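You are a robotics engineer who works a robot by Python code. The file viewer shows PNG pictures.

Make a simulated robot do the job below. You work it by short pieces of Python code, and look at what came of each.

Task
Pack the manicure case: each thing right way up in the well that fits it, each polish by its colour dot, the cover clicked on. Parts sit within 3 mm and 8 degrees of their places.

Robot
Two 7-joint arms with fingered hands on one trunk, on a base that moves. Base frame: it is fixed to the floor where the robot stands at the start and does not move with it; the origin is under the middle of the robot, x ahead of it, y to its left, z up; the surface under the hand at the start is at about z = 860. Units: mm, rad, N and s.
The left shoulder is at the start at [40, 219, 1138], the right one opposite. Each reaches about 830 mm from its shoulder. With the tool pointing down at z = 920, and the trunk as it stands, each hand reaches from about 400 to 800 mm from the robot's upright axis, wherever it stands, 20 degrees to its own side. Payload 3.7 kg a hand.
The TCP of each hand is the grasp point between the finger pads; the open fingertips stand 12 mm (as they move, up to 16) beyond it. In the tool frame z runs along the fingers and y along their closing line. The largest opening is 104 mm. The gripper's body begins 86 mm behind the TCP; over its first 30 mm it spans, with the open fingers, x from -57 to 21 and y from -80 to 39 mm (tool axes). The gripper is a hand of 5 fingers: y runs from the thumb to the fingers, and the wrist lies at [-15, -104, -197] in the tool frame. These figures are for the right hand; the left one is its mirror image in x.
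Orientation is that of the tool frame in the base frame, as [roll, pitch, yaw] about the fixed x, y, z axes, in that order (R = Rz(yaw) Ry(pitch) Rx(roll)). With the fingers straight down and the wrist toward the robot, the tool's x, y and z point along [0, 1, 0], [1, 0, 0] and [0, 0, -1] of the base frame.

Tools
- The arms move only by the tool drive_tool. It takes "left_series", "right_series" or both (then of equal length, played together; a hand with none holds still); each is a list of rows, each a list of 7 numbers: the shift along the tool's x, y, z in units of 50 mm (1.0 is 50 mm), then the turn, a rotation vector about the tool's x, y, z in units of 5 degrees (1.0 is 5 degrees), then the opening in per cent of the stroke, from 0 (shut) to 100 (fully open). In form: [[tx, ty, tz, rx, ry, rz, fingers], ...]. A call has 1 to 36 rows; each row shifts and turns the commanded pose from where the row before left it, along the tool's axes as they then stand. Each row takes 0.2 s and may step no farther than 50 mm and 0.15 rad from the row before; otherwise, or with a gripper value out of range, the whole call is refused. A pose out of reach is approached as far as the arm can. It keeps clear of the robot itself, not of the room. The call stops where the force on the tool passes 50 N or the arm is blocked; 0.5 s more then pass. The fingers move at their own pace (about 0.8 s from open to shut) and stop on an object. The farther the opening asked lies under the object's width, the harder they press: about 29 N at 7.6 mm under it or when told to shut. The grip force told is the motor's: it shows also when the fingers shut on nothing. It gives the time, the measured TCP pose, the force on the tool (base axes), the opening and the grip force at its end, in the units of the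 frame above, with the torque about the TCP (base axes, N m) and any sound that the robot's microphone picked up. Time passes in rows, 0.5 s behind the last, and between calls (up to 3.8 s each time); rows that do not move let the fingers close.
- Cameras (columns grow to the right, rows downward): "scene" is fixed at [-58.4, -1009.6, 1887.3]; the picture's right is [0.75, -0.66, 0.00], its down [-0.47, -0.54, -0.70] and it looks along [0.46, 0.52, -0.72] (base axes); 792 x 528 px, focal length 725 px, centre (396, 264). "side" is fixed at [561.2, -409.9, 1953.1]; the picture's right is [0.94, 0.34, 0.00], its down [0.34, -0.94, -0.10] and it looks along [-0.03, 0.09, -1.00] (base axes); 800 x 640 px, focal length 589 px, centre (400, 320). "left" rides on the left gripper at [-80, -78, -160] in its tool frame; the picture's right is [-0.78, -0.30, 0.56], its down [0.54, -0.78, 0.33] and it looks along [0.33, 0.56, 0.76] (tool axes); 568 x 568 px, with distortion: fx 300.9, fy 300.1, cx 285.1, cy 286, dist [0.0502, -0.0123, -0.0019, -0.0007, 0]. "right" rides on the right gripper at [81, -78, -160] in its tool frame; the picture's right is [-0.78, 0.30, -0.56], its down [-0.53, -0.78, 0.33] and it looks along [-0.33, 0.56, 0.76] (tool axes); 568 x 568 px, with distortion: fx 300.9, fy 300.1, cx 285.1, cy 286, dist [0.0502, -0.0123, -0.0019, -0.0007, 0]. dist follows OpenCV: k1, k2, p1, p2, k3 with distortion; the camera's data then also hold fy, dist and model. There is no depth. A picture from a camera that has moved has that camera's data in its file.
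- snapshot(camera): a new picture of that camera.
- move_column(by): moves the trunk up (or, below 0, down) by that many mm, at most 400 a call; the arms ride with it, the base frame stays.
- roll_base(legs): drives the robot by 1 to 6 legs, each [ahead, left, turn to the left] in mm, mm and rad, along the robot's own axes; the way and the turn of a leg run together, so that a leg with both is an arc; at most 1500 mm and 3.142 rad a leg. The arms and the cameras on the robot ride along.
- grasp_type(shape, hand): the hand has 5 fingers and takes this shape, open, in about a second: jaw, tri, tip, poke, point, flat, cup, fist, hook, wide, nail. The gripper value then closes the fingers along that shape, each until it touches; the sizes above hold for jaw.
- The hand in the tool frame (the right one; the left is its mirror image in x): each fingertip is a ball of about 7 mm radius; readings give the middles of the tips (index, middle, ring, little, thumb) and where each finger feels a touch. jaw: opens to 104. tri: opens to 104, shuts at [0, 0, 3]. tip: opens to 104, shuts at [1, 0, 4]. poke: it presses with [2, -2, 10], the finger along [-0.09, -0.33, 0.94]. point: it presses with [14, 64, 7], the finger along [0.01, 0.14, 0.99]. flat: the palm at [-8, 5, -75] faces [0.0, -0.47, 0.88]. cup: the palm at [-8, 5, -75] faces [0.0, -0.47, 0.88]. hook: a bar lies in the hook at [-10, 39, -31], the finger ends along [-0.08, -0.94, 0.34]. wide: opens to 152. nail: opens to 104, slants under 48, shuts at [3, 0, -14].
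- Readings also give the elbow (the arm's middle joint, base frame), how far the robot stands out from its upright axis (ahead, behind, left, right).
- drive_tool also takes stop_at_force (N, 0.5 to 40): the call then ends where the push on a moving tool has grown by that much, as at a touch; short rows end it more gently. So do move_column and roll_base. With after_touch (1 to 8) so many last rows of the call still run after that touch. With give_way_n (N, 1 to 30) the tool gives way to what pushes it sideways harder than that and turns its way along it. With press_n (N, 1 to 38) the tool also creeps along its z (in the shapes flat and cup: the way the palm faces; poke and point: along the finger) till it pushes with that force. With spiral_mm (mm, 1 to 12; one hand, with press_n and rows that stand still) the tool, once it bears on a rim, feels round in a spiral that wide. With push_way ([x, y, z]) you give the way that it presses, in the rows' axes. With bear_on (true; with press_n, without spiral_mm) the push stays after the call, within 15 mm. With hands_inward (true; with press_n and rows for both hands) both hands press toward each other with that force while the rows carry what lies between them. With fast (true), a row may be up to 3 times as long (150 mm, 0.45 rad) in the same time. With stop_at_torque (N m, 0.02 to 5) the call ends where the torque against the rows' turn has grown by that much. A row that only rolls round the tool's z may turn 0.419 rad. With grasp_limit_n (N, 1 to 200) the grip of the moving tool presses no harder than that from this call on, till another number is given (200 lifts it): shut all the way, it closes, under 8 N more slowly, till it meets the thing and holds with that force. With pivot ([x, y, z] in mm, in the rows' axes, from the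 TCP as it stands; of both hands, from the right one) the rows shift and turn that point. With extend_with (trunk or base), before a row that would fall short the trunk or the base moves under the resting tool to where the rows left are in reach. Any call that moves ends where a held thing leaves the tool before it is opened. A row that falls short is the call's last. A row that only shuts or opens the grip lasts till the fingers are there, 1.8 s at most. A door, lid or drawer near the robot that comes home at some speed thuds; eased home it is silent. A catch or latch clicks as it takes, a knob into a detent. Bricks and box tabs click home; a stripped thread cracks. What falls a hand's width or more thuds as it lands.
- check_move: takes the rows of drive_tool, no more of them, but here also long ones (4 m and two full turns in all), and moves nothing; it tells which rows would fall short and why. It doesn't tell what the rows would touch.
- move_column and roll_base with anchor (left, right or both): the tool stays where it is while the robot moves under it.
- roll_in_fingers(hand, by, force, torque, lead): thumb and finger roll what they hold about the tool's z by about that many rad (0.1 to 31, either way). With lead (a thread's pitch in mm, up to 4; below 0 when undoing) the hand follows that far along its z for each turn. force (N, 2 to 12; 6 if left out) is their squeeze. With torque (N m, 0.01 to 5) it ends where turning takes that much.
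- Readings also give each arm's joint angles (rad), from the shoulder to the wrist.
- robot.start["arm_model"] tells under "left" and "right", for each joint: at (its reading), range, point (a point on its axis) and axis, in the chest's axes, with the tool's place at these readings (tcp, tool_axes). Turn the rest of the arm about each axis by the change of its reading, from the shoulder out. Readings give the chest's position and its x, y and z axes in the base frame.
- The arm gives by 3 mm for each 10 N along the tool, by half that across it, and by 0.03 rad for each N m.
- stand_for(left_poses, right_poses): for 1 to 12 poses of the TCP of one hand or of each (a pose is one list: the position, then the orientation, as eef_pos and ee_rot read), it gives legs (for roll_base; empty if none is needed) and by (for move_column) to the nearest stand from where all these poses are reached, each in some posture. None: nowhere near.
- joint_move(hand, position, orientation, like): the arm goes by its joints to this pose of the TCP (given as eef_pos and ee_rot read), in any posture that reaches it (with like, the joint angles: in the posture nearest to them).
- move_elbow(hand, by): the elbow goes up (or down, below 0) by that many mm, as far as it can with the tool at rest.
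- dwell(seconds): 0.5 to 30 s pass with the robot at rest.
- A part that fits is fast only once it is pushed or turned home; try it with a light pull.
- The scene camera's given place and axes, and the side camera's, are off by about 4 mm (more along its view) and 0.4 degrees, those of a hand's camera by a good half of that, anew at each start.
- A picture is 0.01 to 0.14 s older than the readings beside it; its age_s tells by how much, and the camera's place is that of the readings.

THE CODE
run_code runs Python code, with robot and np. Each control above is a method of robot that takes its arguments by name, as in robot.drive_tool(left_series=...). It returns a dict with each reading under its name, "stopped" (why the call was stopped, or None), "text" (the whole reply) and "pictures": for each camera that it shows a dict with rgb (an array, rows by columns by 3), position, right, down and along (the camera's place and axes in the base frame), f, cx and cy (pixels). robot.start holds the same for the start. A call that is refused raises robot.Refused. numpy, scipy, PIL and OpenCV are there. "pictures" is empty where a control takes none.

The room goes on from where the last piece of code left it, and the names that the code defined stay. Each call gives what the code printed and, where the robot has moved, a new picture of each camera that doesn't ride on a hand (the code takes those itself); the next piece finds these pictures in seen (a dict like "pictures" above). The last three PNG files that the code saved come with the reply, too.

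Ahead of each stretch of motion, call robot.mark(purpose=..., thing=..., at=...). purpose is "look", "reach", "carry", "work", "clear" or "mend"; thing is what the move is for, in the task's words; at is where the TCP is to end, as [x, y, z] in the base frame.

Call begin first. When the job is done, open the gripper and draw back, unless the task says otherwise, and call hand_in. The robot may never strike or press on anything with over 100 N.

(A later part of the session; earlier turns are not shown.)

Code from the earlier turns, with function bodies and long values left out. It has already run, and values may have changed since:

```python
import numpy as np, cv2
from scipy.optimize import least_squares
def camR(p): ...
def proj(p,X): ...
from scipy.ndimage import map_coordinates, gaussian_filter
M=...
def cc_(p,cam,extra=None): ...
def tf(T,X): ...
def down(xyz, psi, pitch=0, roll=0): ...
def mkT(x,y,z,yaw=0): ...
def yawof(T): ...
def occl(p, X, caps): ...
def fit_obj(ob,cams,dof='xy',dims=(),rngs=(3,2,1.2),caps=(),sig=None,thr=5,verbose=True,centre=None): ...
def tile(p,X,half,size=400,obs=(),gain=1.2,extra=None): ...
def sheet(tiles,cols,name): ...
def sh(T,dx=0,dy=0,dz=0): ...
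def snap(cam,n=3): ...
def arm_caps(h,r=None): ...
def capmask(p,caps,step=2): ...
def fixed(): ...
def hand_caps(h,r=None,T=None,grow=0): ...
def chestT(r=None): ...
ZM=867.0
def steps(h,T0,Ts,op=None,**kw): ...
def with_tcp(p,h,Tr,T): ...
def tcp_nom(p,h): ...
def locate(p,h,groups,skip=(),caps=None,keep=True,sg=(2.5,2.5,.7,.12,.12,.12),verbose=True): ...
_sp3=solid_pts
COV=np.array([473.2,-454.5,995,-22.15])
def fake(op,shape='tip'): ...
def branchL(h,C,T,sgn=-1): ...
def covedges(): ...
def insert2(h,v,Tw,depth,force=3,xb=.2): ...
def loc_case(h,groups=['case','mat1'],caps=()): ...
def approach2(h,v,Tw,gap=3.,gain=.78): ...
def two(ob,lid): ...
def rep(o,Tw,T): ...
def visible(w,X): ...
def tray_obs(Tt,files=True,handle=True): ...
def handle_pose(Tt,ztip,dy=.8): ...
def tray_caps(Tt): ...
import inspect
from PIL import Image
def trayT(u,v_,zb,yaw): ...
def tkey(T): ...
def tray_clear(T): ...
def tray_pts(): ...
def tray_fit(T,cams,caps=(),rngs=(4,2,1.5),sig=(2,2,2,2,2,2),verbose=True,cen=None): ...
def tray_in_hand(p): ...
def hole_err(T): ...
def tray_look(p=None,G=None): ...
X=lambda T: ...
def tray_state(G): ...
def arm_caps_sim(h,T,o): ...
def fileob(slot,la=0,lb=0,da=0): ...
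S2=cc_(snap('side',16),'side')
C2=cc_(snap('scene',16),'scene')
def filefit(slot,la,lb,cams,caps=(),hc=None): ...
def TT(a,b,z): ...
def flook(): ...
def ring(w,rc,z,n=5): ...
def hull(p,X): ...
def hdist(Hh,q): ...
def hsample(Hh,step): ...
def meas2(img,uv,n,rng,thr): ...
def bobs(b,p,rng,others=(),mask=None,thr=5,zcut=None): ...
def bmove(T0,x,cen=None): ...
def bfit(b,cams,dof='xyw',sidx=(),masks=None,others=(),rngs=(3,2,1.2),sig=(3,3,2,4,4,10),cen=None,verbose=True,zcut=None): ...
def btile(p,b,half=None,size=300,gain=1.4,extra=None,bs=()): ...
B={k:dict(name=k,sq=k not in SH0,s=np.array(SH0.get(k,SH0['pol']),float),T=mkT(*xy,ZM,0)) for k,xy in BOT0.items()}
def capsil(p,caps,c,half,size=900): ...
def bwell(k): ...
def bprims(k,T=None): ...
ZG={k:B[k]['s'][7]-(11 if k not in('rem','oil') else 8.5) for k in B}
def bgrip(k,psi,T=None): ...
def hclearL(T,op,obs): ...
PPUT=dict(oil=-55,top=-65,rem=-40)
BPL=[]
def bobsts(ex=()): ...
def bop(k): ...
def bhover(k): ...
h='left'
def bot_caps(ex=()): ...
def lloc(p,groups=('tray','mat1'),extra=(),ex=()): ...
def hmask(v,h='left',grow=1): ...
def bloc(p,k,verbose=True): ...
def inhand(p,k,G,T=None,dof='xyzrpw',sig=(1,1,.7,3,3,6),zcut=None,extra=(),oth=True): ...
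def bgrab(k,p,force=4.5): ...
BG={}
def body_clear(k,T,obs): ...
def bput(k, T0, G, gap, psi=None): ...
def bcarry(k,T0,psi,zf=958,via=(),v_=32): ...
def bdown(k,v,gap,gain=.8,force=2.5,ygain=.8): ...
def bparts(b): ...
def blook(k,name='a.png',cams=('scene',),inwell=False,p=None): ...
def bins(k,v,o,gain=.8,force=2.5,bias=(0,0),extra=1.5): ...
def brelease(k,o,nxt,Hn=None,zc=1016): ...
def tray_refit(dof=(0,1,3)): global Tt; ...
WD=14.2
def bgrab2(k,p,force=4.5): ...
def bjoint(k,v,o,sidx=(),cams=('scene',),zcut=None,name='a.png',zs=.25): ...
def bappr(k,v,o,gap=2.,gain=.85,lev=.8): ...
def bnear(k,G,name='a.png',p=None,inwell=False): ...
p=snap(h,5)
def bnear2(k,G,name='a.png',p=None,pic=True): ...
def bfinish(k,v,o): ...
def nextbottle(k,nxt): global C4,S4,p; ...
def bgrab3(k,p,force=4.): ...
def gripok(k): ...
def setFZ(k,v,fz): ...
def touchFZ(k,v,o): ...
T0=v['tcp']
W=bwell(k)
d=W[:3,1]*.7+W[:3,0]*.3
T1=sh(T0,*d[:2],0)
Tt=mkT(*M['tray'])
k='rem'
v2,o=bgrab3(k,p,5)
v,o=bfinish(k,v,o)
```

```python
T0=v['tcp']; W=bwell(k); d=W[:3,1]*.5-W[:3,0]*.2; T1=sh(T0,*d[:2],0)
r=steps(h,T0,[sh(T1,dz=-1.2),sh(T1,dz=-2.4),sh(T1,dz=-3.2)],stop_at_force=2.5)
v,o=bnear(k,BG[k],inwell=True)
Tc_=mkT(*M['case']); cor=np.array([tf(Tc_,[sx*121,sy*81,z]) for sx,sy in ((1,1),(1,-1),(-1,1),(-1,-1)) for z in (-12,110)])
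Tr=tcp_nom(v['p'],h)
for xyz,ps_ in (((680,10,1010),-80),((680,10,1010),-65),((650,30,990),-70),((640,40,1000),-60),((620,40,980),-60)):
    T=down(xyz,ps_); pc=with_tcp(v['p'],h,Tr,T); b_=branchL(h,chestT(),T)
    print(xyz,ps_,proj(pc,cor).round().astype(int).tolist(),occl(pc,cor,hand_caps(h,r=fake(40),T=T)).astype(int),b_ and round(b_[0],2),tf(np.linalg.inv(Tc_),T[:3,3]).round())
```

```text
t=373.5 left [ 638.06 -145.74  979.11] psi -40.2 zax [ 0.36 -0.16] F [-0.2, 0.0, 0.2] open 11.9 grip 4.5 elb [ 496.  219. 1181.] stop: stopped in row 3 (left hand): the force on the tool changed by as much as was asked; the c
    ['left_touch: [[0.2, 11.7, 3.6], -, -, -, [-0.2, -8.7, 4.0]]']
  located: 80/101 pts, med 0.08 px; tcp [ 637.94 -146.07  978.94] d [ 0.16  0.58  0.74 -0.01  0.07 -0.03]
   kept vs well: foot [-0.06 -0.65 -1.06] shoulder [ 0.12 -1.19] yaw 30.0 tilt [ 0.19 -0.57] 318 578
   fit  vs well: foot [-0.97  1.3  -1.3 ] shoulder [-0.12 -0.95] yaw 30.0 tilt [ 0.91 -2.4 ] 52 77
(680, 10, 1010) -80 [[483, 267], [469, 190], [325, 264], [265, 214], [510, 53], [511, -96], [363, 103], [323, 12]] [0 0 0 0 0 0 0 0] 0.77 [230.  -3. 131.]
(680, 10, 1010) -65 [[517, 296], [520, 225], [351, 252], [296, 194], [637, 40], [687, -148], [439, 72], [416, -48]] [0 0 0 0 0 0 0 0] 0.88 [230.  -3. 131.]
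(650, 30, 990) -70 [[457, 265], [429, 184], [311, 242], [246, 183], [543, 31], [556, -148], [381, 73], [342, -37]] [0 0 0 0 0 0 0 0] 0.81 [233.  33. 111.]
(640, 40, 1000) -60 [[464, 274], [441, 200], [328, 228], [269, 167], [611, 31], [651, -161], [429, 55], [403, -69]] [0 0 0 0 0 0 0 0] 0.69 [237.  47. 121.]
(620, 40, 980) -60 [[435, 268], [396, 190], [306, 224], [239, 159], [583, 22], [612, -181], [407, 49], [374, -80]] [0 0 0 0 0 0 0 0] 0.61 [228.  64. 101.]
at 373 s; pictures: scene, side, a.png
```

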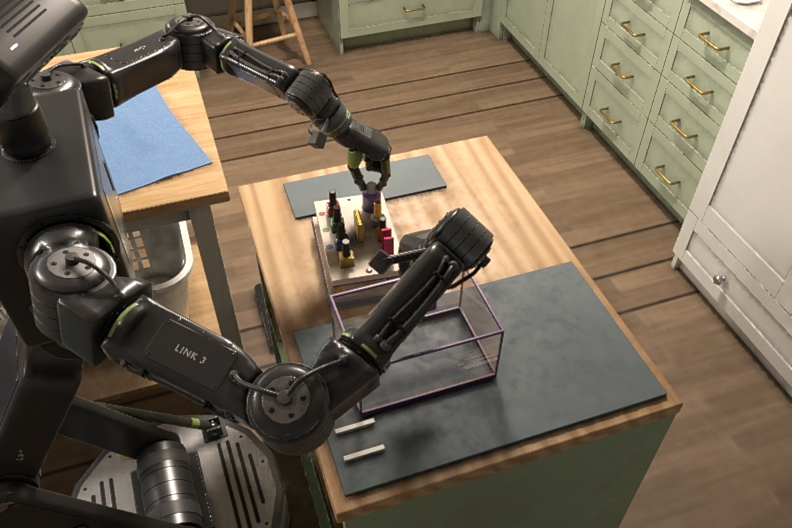

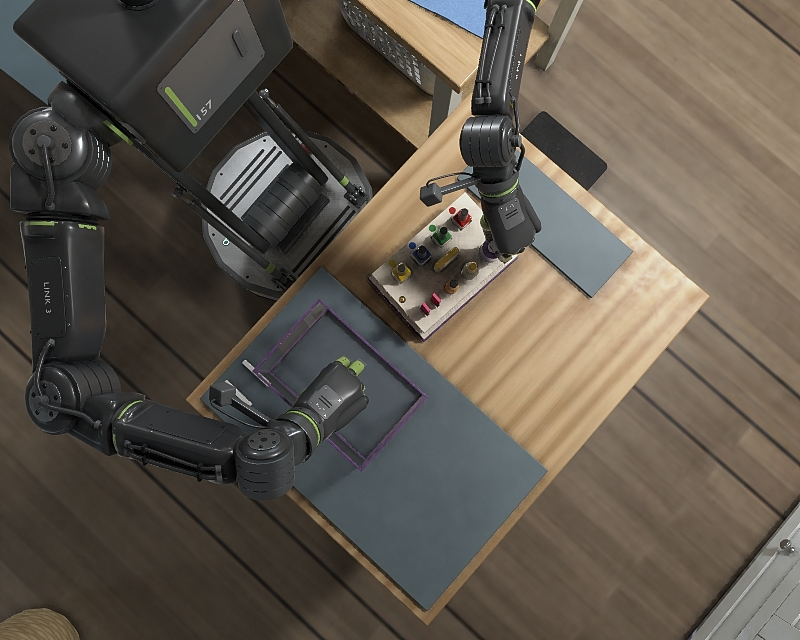

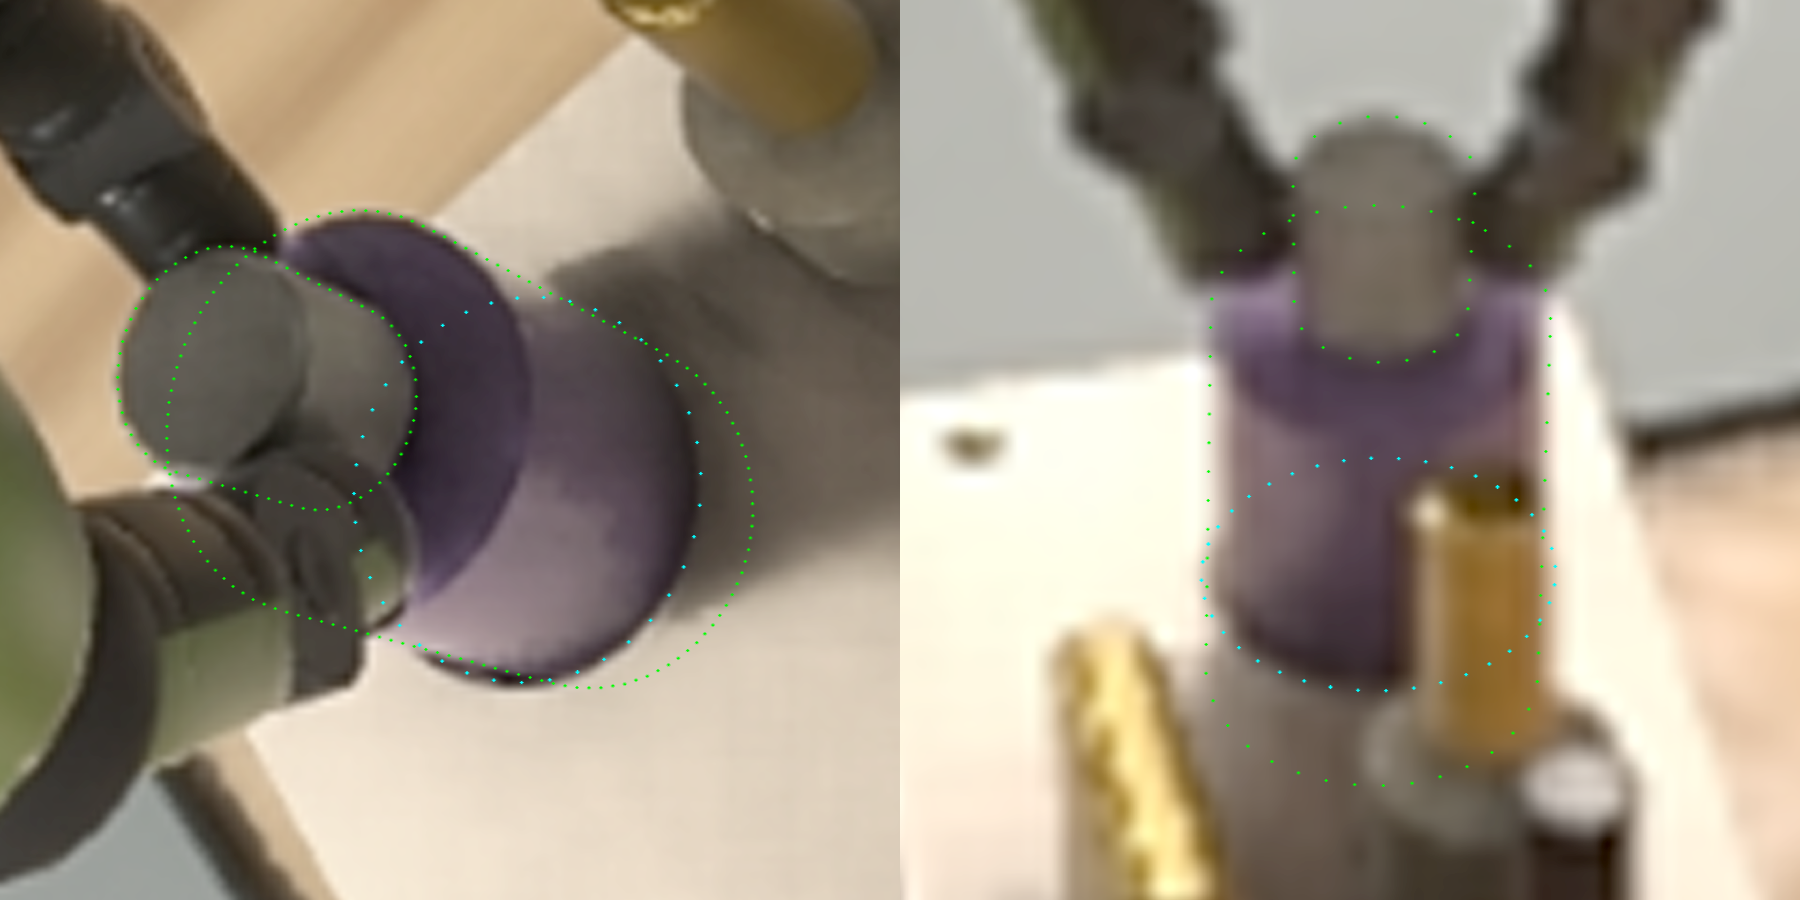

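```python
HP=down((632,42,990),-66)
r=brelease('rem',dict(B['rem'],T=bwell('rem')),None,HP,zc=1018)
pL=snap('left',8); S4=cc_(snap('side',16),'side'); C4=cc_(snap('scene',16),'scene'); pR=snap('right',8)
Image.fromarray(pL['rgb']).resize((1420,1420),Image.LANCZOS).save('a.png'); Image.fromarray(pR['rgb']).resize((1420,1420),Image.LANCZOS).save('b.png'); Image.fromarray(tile(S4,Tt[:3,3],85,1200)).save('c.png')
```

```text
8 rows; clear [5.3, 6.8, 18.6, 29.3, 55.6, 85.1, 106.4, 115.3, 115.3]
  arm: forearm 313 upper 482 end 503 487 elbow z [1183, 1194, 1198, 1198, 1196, 1194, 1192, 1191] err 0.0 margin 0.65
t=374.8 left [ 637.84 -146.27  979.44] psi -40.2 zax [ 0.36 -0.16] F [-0.5, 0.3, -0.3] open 34.5 grip 0.1 elb [ 498.  219. 1179.] stop: None
t=377.4 left [631.04  43.03 991.14] psi -65.6 zax [-0.15 -0.23] F [0.1, 0.1, -0.9] open 34.5 grip 0.0 elb [ 407.  366. 1191.] stop: None
   err [-0.96  1.03  1.14]
at 377 s; pictures: scene, side, a.png, b.png, c.png
```

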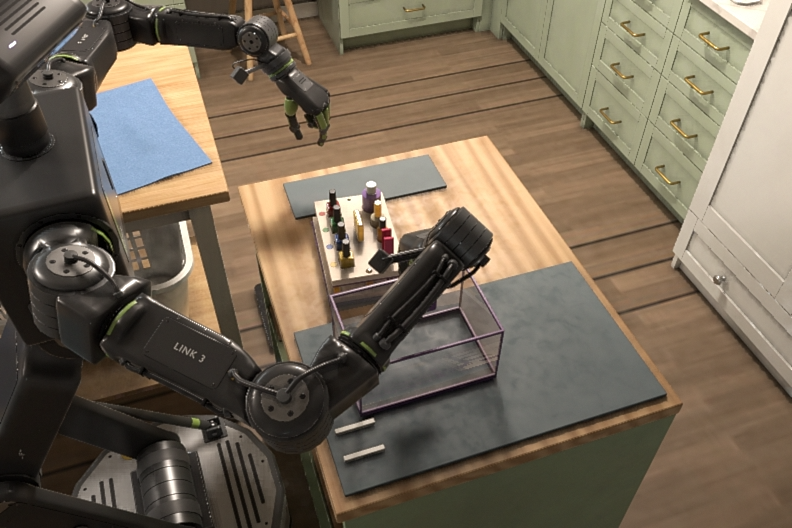

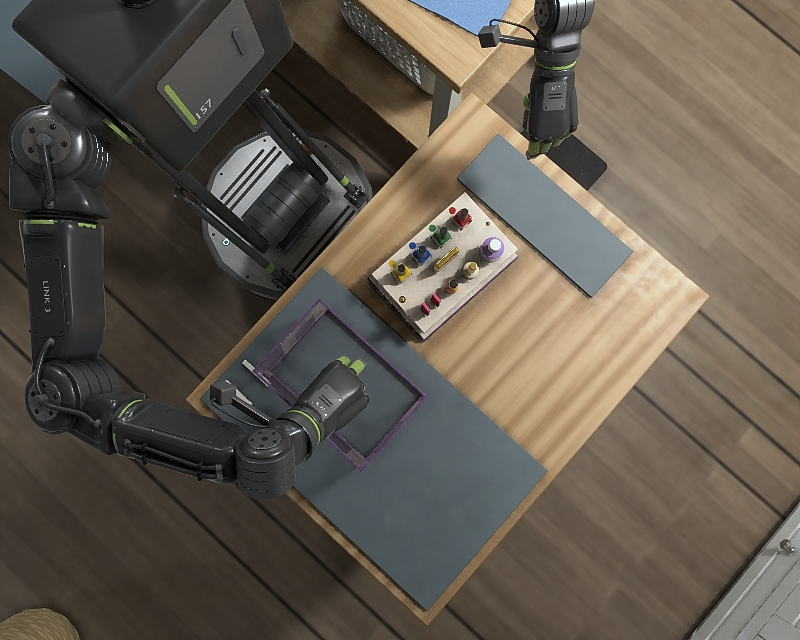

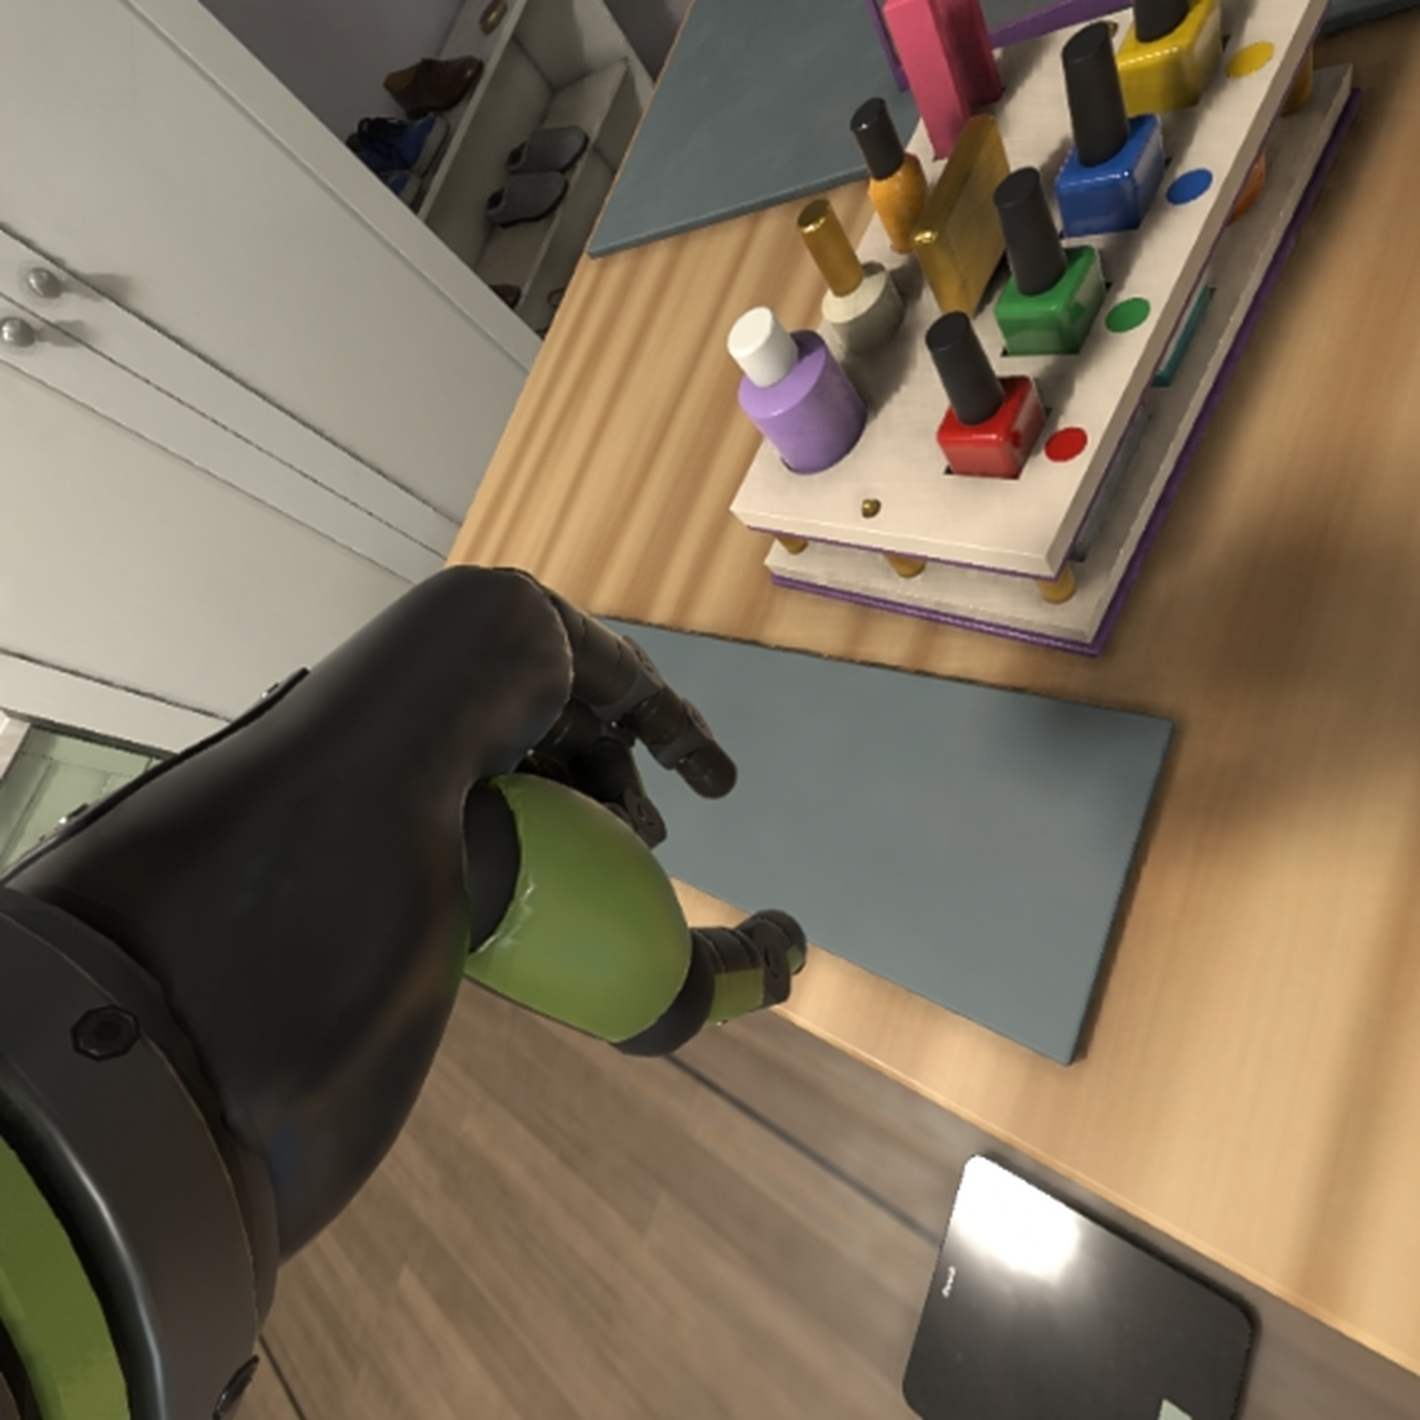

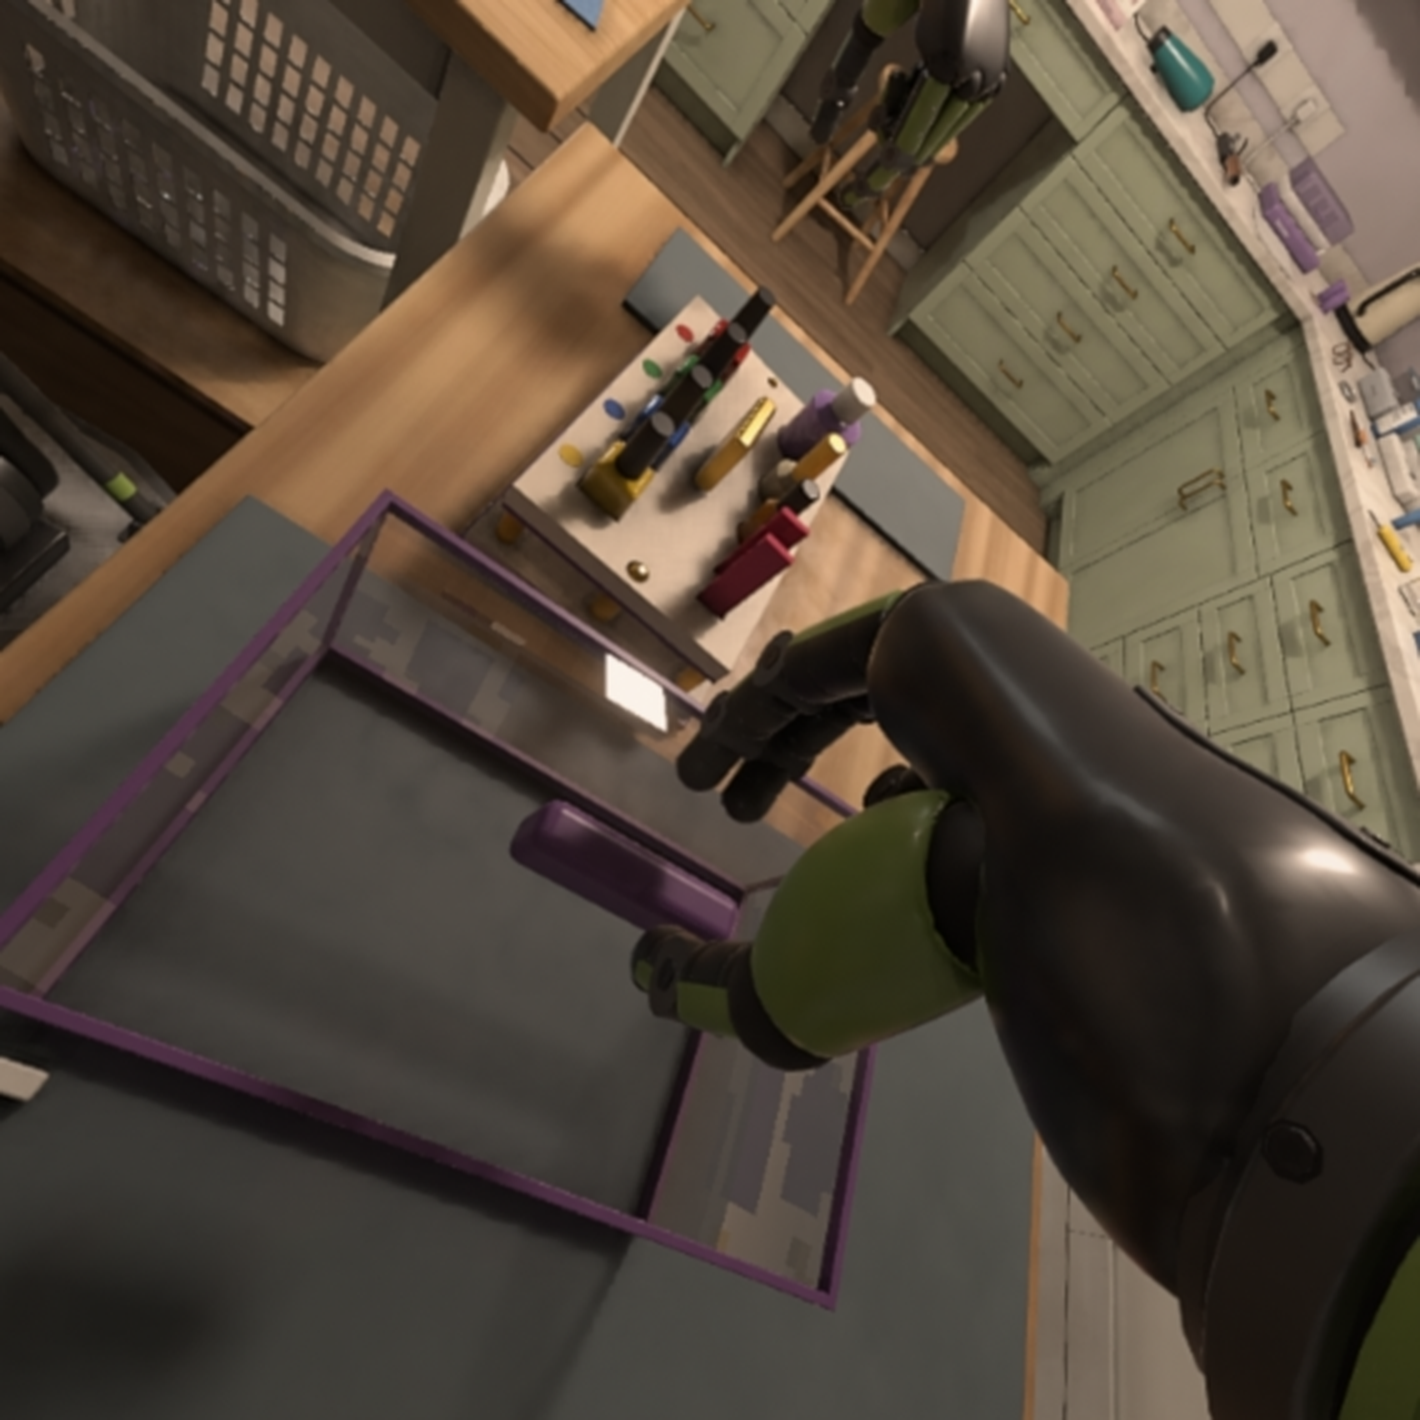

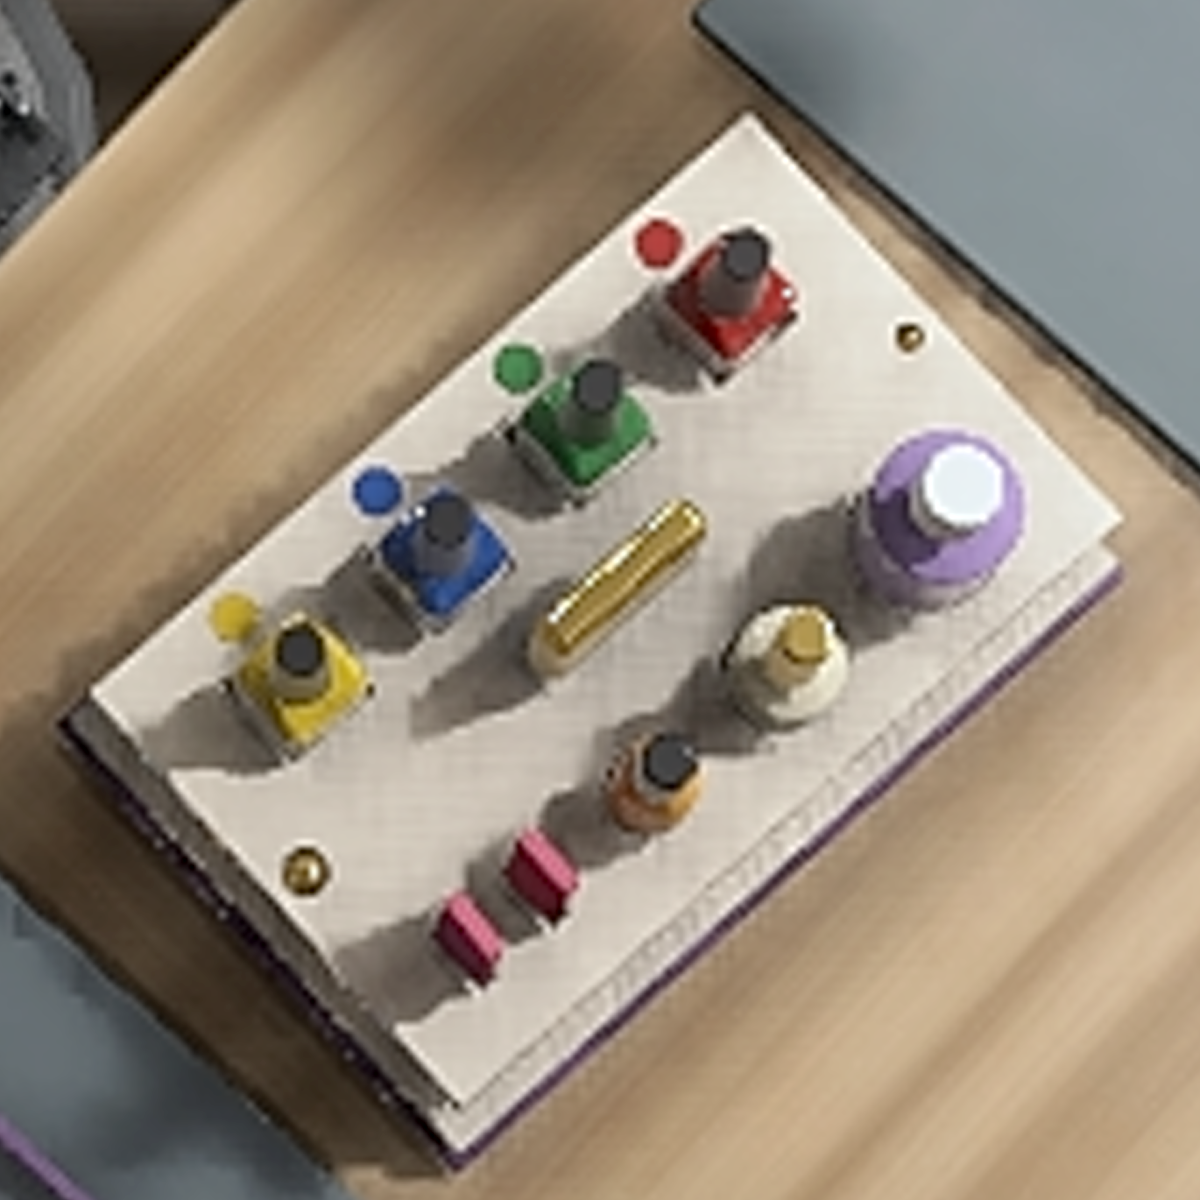

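```python
def capsT(): return bot_caps()+tray_caps(Tt)
skipT=['tray.s1','tray.s2','tray.h1','tray.h2']+['tray.'+k for k in BPL]
vL=locate(pL,'left',['tray','mat1'],skipT,caps=capsT(),keep=False)
vR=locate(pR,'right',['tray','mat1'],skipT,caps=capsT()+covedges(),keep=False)
cs=[vL['pc'],vR['pc'],S4,C4]; ms=[capmask(c,tray_caps(Tt),4) for c in cs]
for k in B:
    o=bfit(dict(B[k],T=bwell(k)),cs,'xyzrpw',(),ms,[B[j] for j in B if j!=k],(2,1.5,1.2),sig=(1,1,2,2,2,3),cen=bwell(k)[:3,3]+[0,0,10],zcut=WD+2.5,verbose=False)
    D=np.linalg.inv(bwell(k))@o['T']; print(k,'foot',D[:3,3],'mid',tf(D,[0,0,30])[:2],'yaw %.1f'%((yawof(D)+45)%90-45),'tilt',np.degrees(D[:2,2]),o['score'],o['n'])
fb=filefit('s2',0,0,[S4,vR['pc']]); fa=filefit('s1',0,0,[S4,vL['pc']])
sheet([btile(vL['pc'],dict(B['green'],T=bwell('green')),130,900,bs=[B[j] for j in B if j!='green']),btile(vR['pc'],B['blue'],80,900,bs=[B[j] for j in B if j!='blue'])],2,'a.png')
```

```text
located: 218/243 pts, med 0.15 px; tcp [630.74  42.45 989.46] d [ 0.03  0.53 -0.72 -0.11 -0.02 -0.1 ]
  located: 261/330 pts, med 0.13 px; tcp [ 472.96 -455.3  1051.39] d [-1.01  0.1   0.43 -0.04 -0.13 -0.2 ]
yellow foot [ 0.04 -0.75 -0.95] mid [ 0.17 -0.63] yaw -2.1 tilt [0.25 0.24] 134 190
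oil foot [ 0.48 -0.23 -1.1 ] mid [ 0.07 -0.54] yaw -0.0 tilt [-0.77 -0.59] 107 151
rem foot [-1.25 -0.24 -0.83] mid [-0.79 -0.29] yaw 0.0 tilt [ 0.89 -0.1 ] 181 254
green foot [ 0.04  0.12 -0.76] mid [0.05 0.15] yaw -1.6 tilt [0.03 0.05] 120 195
blue foot [-0.46 -0.56 -0.96] mid [-0.49 -0.37] yaw -0.3 tilt [-0.05  0.36] 179 240
top foot [-0.4  -0.44 -0.58] mid [ 0.03 -0.37] yaw -0.0 tilt [0.82 0.13] 157 191
red foot [-0.17  0.02 -1.01] mid [-0.13  0.08] yaw 2.4 tilt [0.06 0.1 ] 160 200
fA pos [ 564.56 -283.54  947.23] yaw 113.3 tilt [-27.28 -50.37] d [ 0.14  0.59 -0.18 -1.43 -0.62] dims [] sd [0.27 0.34 0.31 0.44 0.4 ] [(0, 34, 0.29), (1, 32, 0.44)]
  foot (a,b,z) [  0.48   0.02 -13.68] top [ 1.72  1.6  60.09] lean a,b (deg) [0.97 1.23] twist 0.0
fA pos [ 576.04 -263.29  947.45] yaw 101.9 tilt [-27.28 -50.38] d [-0.23 -0.06  0.02 -0.58 -0.12] dims [] sd [0.22 0.39 0.4  0.51 0.33] [(0, 34, 0.11), (1, 26, 0.34)]
  foot (a,b,z) [ -0.21   0.13 -13.48] top [ 0.37  0.62 60.31] lean a,b (deg) [0.45 0.38] twist 0.0
at 377 s; pictures: a.png
```

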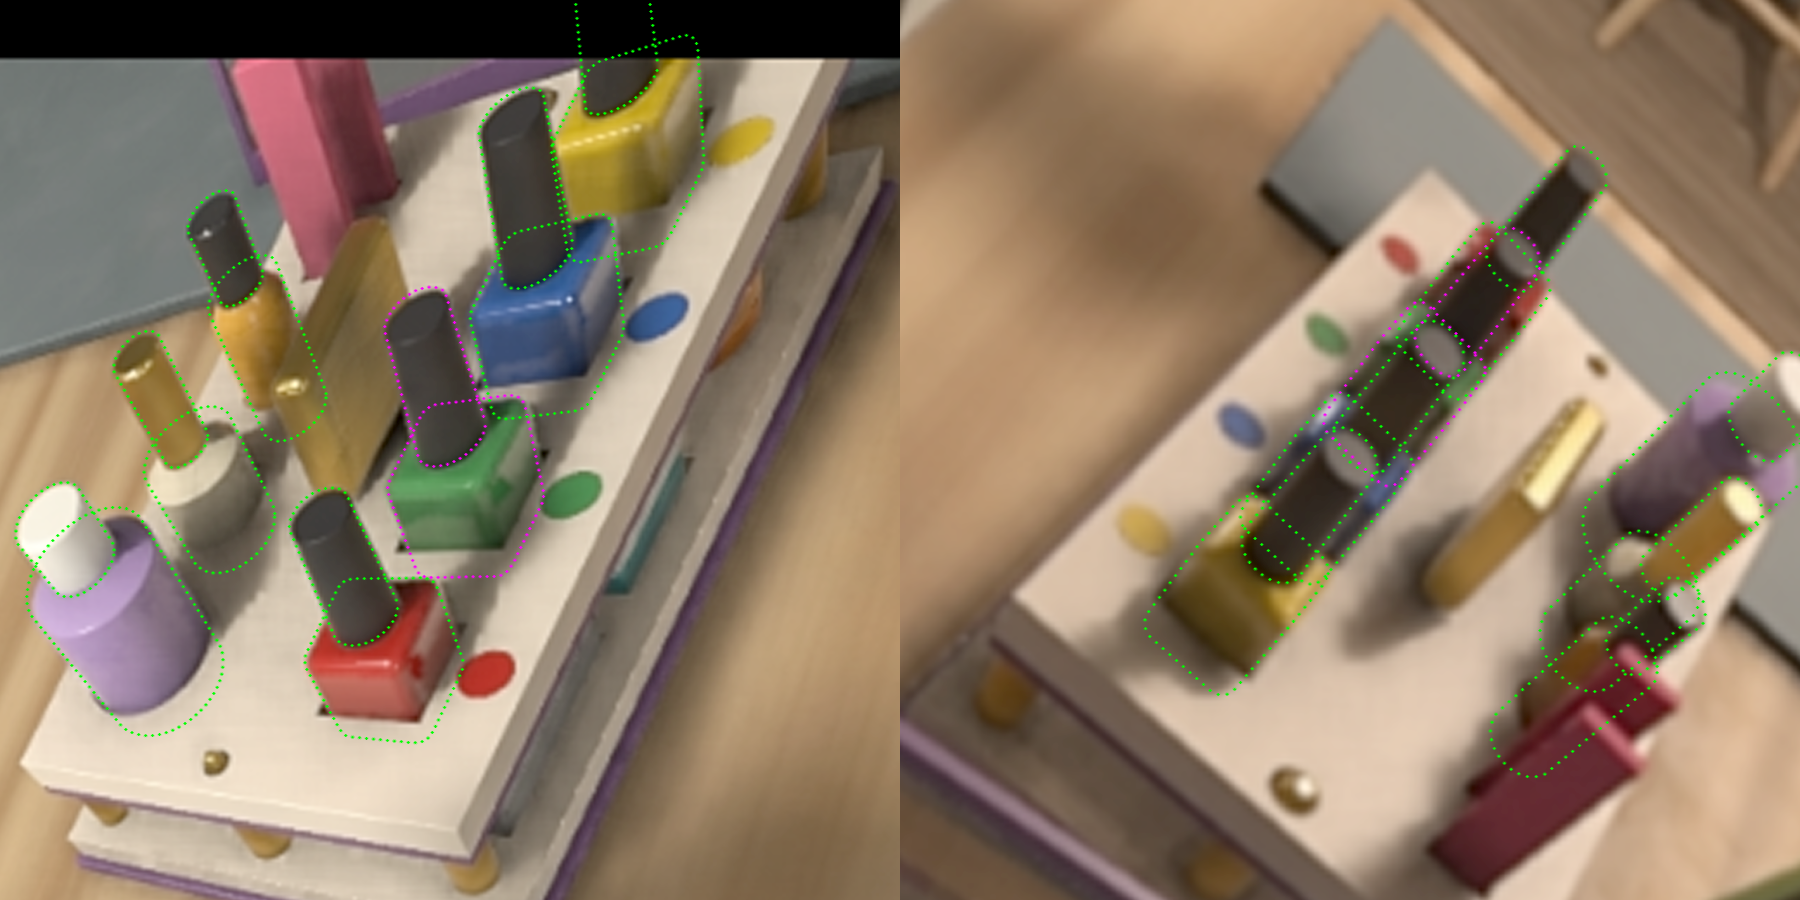

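```python
def purp(p):
    if '_p' not in p:
        f=gaussian_filter(p['rgb'].astype(np.float32),(.5,.5,0)); p['_p']=np.minimum(f[...,0],f[...,2]*1.15)-f[...,1]; p['_p']=p['_p']/(f.sum(2)/3+25)
    return p['_p']
def cov_bars(s):
    La,Lb,z0,z1=s[:4]; out={}; c=[(-1,-1),(1,-1),(1,1),(-1,1)]
    for i in range(4):
        a,b=c[i],c[(i+1)%4]
        for nm,z in (('lo',z0),('hi',z1)): out[nm+str(i)]=(np.array([a[0]*La,a[1]*Lb,z]),np.array([b[0]*La,b[1]*Lb,z]))
        out['v'+str(i)]=(np.array([a[0]*La,a[1]*Lb,z0]),np.array([a[0]*La,a[1]*Lb,z1]))
    return out
def cov_obs(p,T,s,mask,rng,skip=(),step=6.):
    P=purp(p); bars=cov_bars(s); out=[]; allu={k:proj(p,tf(T,np.linspace(*b,60))) for k,b in bars.items()}
    for k,(A,B_) in bars.items():
        if k in skip: continue
        L=np.linalg.norm(B_-A); t=np.arange(step,L-step/2,step)/L; Xc=tf(T,A+(B_-A)*t[:,None]); c=(Xc-p['position'])@camR(p).T; ok=(c[:,2]>40)&(np.hypot(c[:,0],c[:,1])<1.3*c[:,2])
        if not ok.any(): continue
        t,Xc,c=t[ok],Xc[ok],c[ok]; uv=proj(p,Xc); d=proj(p,Xc+T[:3,:3]@(B_-A)/L)-uv; sc=np.linalg.norm(d,axis=1); d/=sc[:,None]; n=np.c_[-d[:,1],d[:,0]]; hw=2.9*p['f']/c[:,2]
        for j in range(len(t)):
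            if not(6<uv[j,0]<P.shape[1]-7 and 6<uv[j,1]<P.shape[0]-7) or not mask[int(uv[j,1]),int(uv[j,0])]: continue
            R_=hw[j]+rng+1.2
            if min(np.linalg.norm(u-uv[j],axis=1).min() for k2,u in allu.items() if k2!=k)<R_+hw[j]: continue
            ss=np.arange(-R_,R_+.01,.25); pr=np.mean([map_coordinates(P,(uv[j]+n[j]*ss[:,None]+d[j]*o_)[:,::-1].T,order=1,mode='nearest') for o_ in(-1,0,1)],0)
            i=int(np.argmax(pr)); bl,br=pr[:3].mean(),pr[-3:].mean()
            if pr[i]-max(bl,br)<.05: continue
            lo=hi=i; tl,tr_=(pr[i]+bl)/2,(pr[i]+br)/2
            while lo>0 and pr[lo]>tl: lo-=1
            while hi<len(ss)-1 and pr[hi]>tr_: hi+=1
            if lo==0 or hi==len(ss)-1: continue
            e0=ss[lo]+.25*(tl-pr[lo])/(pr[lo+1]-pr[lo]); e1=ss[hi]-.25*(tr_-pr[hi])/(pr[hi-1]-pr[hi]); out.append((k,t[j],uv[j]+n[j]*(e0+e1)/2,n[j],(e1-e0)*c[j,2]/p['f']))
    return out
def cov_fit(T,s,cams,masks,dof='xyw',sidx=(),rngs=(4,2,1.5),sig=(3,3,2,2,2,3),skip=(),verbose=True,cen=None):
    T0=T.copy(); s0=np.array(s,float); idx=['xyzrpw'.index(c) for c in dof]; sidx=list(sidx); x=np.zeros(len(idx)+len(sidx)); sg=np.r_[np.array(sig,float)[idx],[4.]*len(sidx)]
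    def ap(x):
        v_=np.zeros(6); v_[idx]=x[:len(idx)]; s=s0.copy(); s[sidx]+=x[len(idx):]; return bmove(T0,v_,cen),s
    for rng in rngs:
        T,s=ap(x); ob=[cov_obs(p,T,s,m_,rng*(1 if 'dist' in p else .6),skip) for p,m_ in zip(cams,masks)]
        def res(x,raw=False):
            T,s=ap(x); bars=cov_bars(s); r=[((proj(p,tf(T,np.array([bars[a[0]][0]+(bars[a[0]][1]-bars[a[0]][0])*a[1] for a in o_])))-np.array([a[2] for a in o_]))*np.array([a[3] for a in o_])).sum(1) if len(o_) else np.zeros(0) for p,o_ in zip(cams,ob)]
            if raw: return r
            r=np.concatenate(r)/(.3 if rng<3 else .8); return np.r_[np.sign(r)*np.sqrt(np.log1p(r*r))*.4,x/sg]
        x=least_squares(res,x,max_nfev=20).x
    T,s=ap(x); r=res(x,True)
    if verbose: print('  cover',T[:3,3],'yaw %.2f'%yawof(T),'tilt',np.degrees(T[:2,2]),*(['s',s] if sidx else []),[(len(a),round(float(np.median(np.abs(a))),2)) for a in r if len(a)])
    if verbose>1:
        for o_,a in zip(ob,r): print('    ',{k:(round(float(np.median([b for b,q in zip(a,o_) if q[0]==k])),2),round(float(np.median([q[4] for q in o_ if q[0]==k])),1)) for k in sorted({q[0] for q in o_})})
    return T,s
def cov_pts(T,s): return np.concatenate([tf(T,np.linspace(*b,30)) for b in cov_bars(s).values()])
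Tcv=mkT(COV[0],COV[1],ZM,COV[3]); scv=np.array([119.5,79.5,2.5,126])
Sf,Cf=fixed(); full=lambda p:np.ones(p['rgb'].shape[:2],bool)
camsC=[S4,C4,vR['pc'],S2,C2]; mC=[capmask(c,arm_caps('right'),4) for c in camsC[:2]]+[hmask(vR,'right',2),full(S2),full(C2)]
Tcv,scv=cov_fit(Tcv,scv,camsC,mC,'xyw',(0,1,2,3),verbose=2)
sheet([tile(S2,Tcv[:3,3]+[0,0,60],100,900,extra=cov_pts(Tcv,scv),gain=1.5),tile(vR['pc'],Tcv[:3,3]+[-10,0,80],210,900,extra=cov_pts(Tcv,scv),gain=1.6)],2,'a.png')
```

```text
cover [ 474.17 -453.03  867.  ] yaw -22.09 tilt [0. 0.] s [119.23  79.72   5.28 123.98] [(75, 0.13), (97, 0.2), (109, 0.23), (121, 0.11), (190, 0.21)]
     {'hi0': (0.08, 5.4), 'hi3': (0.14, 5.4), 'lo0': (-0.28, 6.9), 'lo3': (-0.1, 6.6)}
     {'hi0': (0.16, 4.8), 'hi1': (0.11, 5.9), 'hi2': (0.02, 7.1), 'lo0': (-0.15, 5.1), 'lo1': (-0.3, 7.1), 'v1': (0.41, 4.6)}
     {'hi1': (0.07, 5.6), 'hi2': (0.71, 5.5), 'hi3': (-0.08, 4.7), 'lo1': (-0.58, 6.6), 'lo2': (-0.25, 6.3), 'lo3': (-0.11, 5.5), 'v3': (0.02, 4.8)}
     {'hi0': (0.11, 5.8), 'hi3': (0.15, 5.7), 'lo0': (-0.07, 6.6), 'lo3': (-0.16, 6.6), 'v0': (-0.1, 5.7)}
     {'hi0': (0.14, 4.8), 'hi1': (0.01, 5.9), 'hi2': (-0.11, 5.0), 'hi3': (0.53, 6.6), 'lo0': (-0.16, 5.2), 'lo1': (-0.47, 6.8), 'lo2': (-0.59, 7.3), 'lo3': (0.18, 6.6), 'v0': (-0.29, 3.3), 'v1': (0.44, 4.6), 'v3': (0.72, 5.2)}
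at 377 s; pictures: a.png
```

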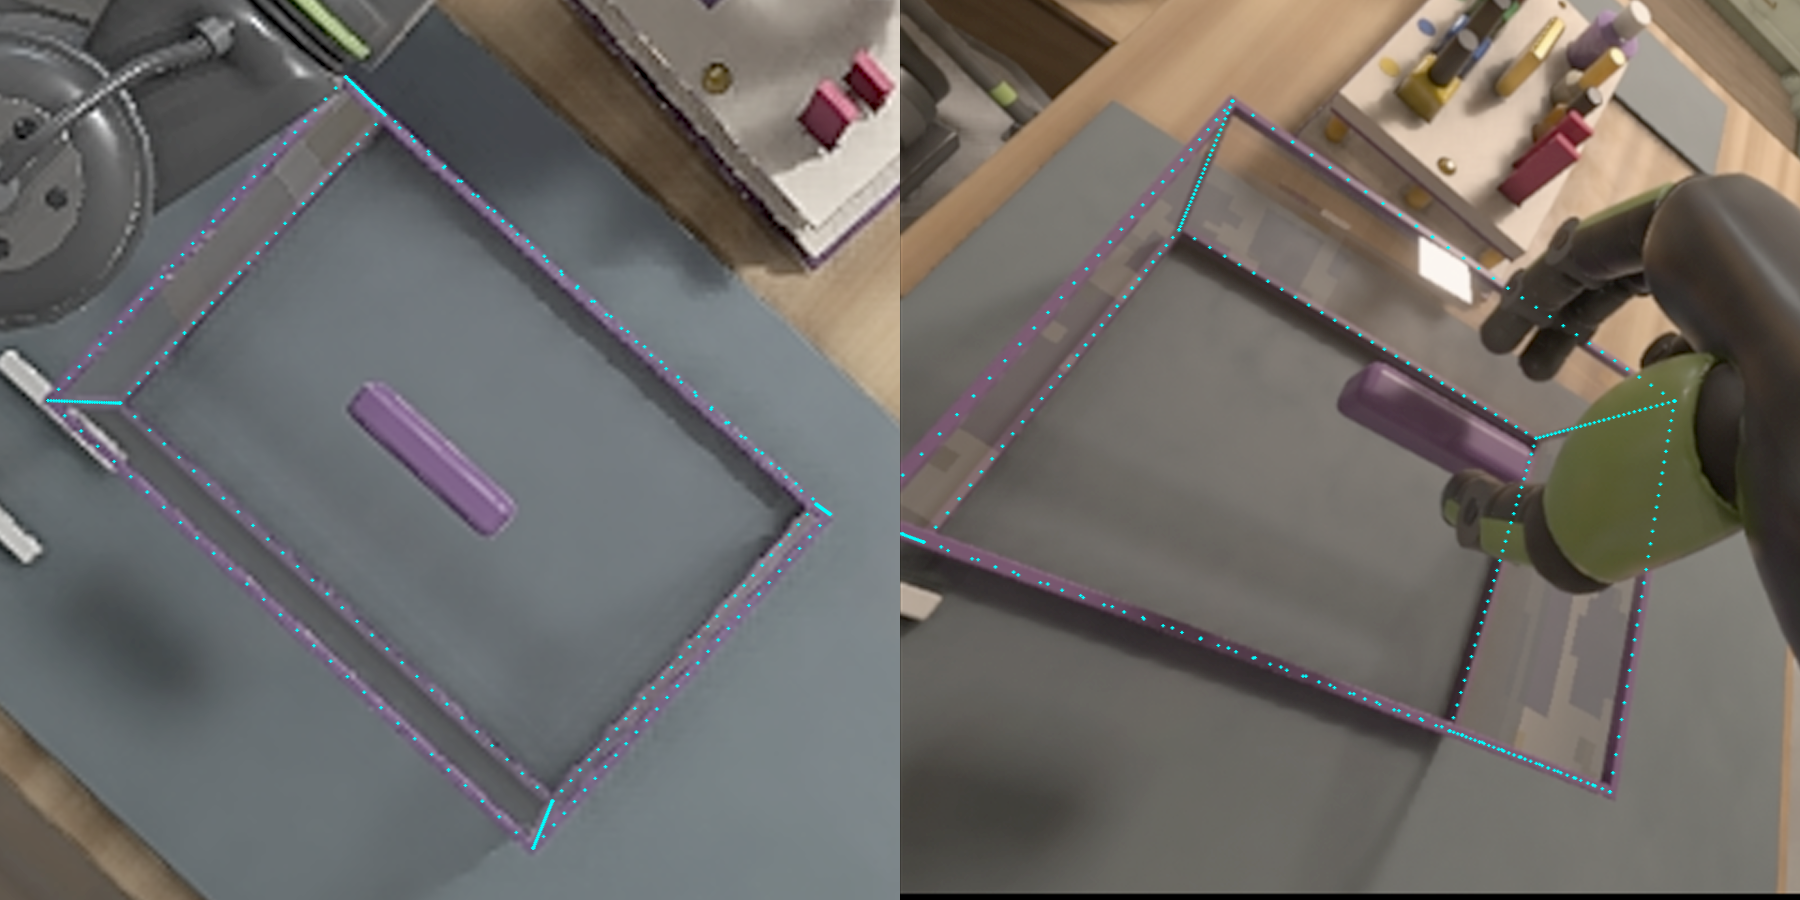

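```python
hob=dict(name='chandle',T=sh(Tcv,dz=126),parts=[dict(k='box',d=[65.,14.],z=[0,20.],r=[2.],m=3,inner=0)])
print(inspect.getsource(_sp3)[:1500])
pk=lambda c:dict(c,rgb=np.clip(np.dstack([purp(c)]*3)*500+60,0,255).astype(np.uint8))
hob=fit_obj(hob,[pk(c) for c in (vR['pc'],S2,C2)],'xyzw',dims=[(0,'d',0),(0,'d',1),(0,'z',1)],caps=hand_caps('right',T=vR['tcp'],grow=2)[:0],sig=[3,3,1,1,1,1],rngs=(3,2,1.2))
print('handle in cover frame',tf(np.linalg.inv(Tcv),hob['T'][:3,3]),yawof(hob['T'])-yawof(Tcv))
plate=lambda La,Lb,z:np.concatenate([tf(Tc_,np.linspace([a[0]*La,a[1]*Lb,z],[b[0]*La,b[1]*Lb,z],25)) for a,b in (((-1,-1),(1,-1)),((1,-1),(1,1)),((1,1),(-1,1)),((-1,1),(-1,-1)))])
sheet([tile(vR['pc'],hob['T'][:3,3]+[0,0,10],70,640,[hob],gain=1.8),tile(C2,hob['T'][:3,3]+[0,0,10],28,640,[hob]),tile(S2,hob['T'][:3,3]+[0,0,10],25,640,[hob]),
 tile(vL['pc'],tf(Tc_,[115,75,-8]),30,640,gain=1.6,extra=np.r_[plate(117.05,76.87,0),plate(121,81,-19.1)]),tile(vL['pc'],tf(Tc_,[115,-72,-8]),25,640,gain=1.6,extra=np.r_[plate(117.05,76.87,0),plate(121,81,-19.1)]),tile(vL['pc'],tf(Tc_,[0,78,-8]),60,640,gain=1.6)],3,'a.png')
```

```text
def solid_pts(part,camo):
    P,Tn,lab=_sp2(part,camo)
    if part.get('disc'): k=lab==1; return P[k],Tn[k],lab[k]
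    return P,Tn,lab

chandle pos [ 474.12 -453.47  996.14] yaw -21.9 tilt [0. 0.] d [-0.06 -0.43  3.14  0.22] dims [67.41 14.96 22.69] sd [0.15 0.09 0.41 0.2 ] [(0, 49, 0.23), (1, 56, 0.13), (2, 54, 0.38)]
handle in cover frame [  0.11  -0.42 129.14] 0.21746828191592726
at 377 s; pictures: a.png
```

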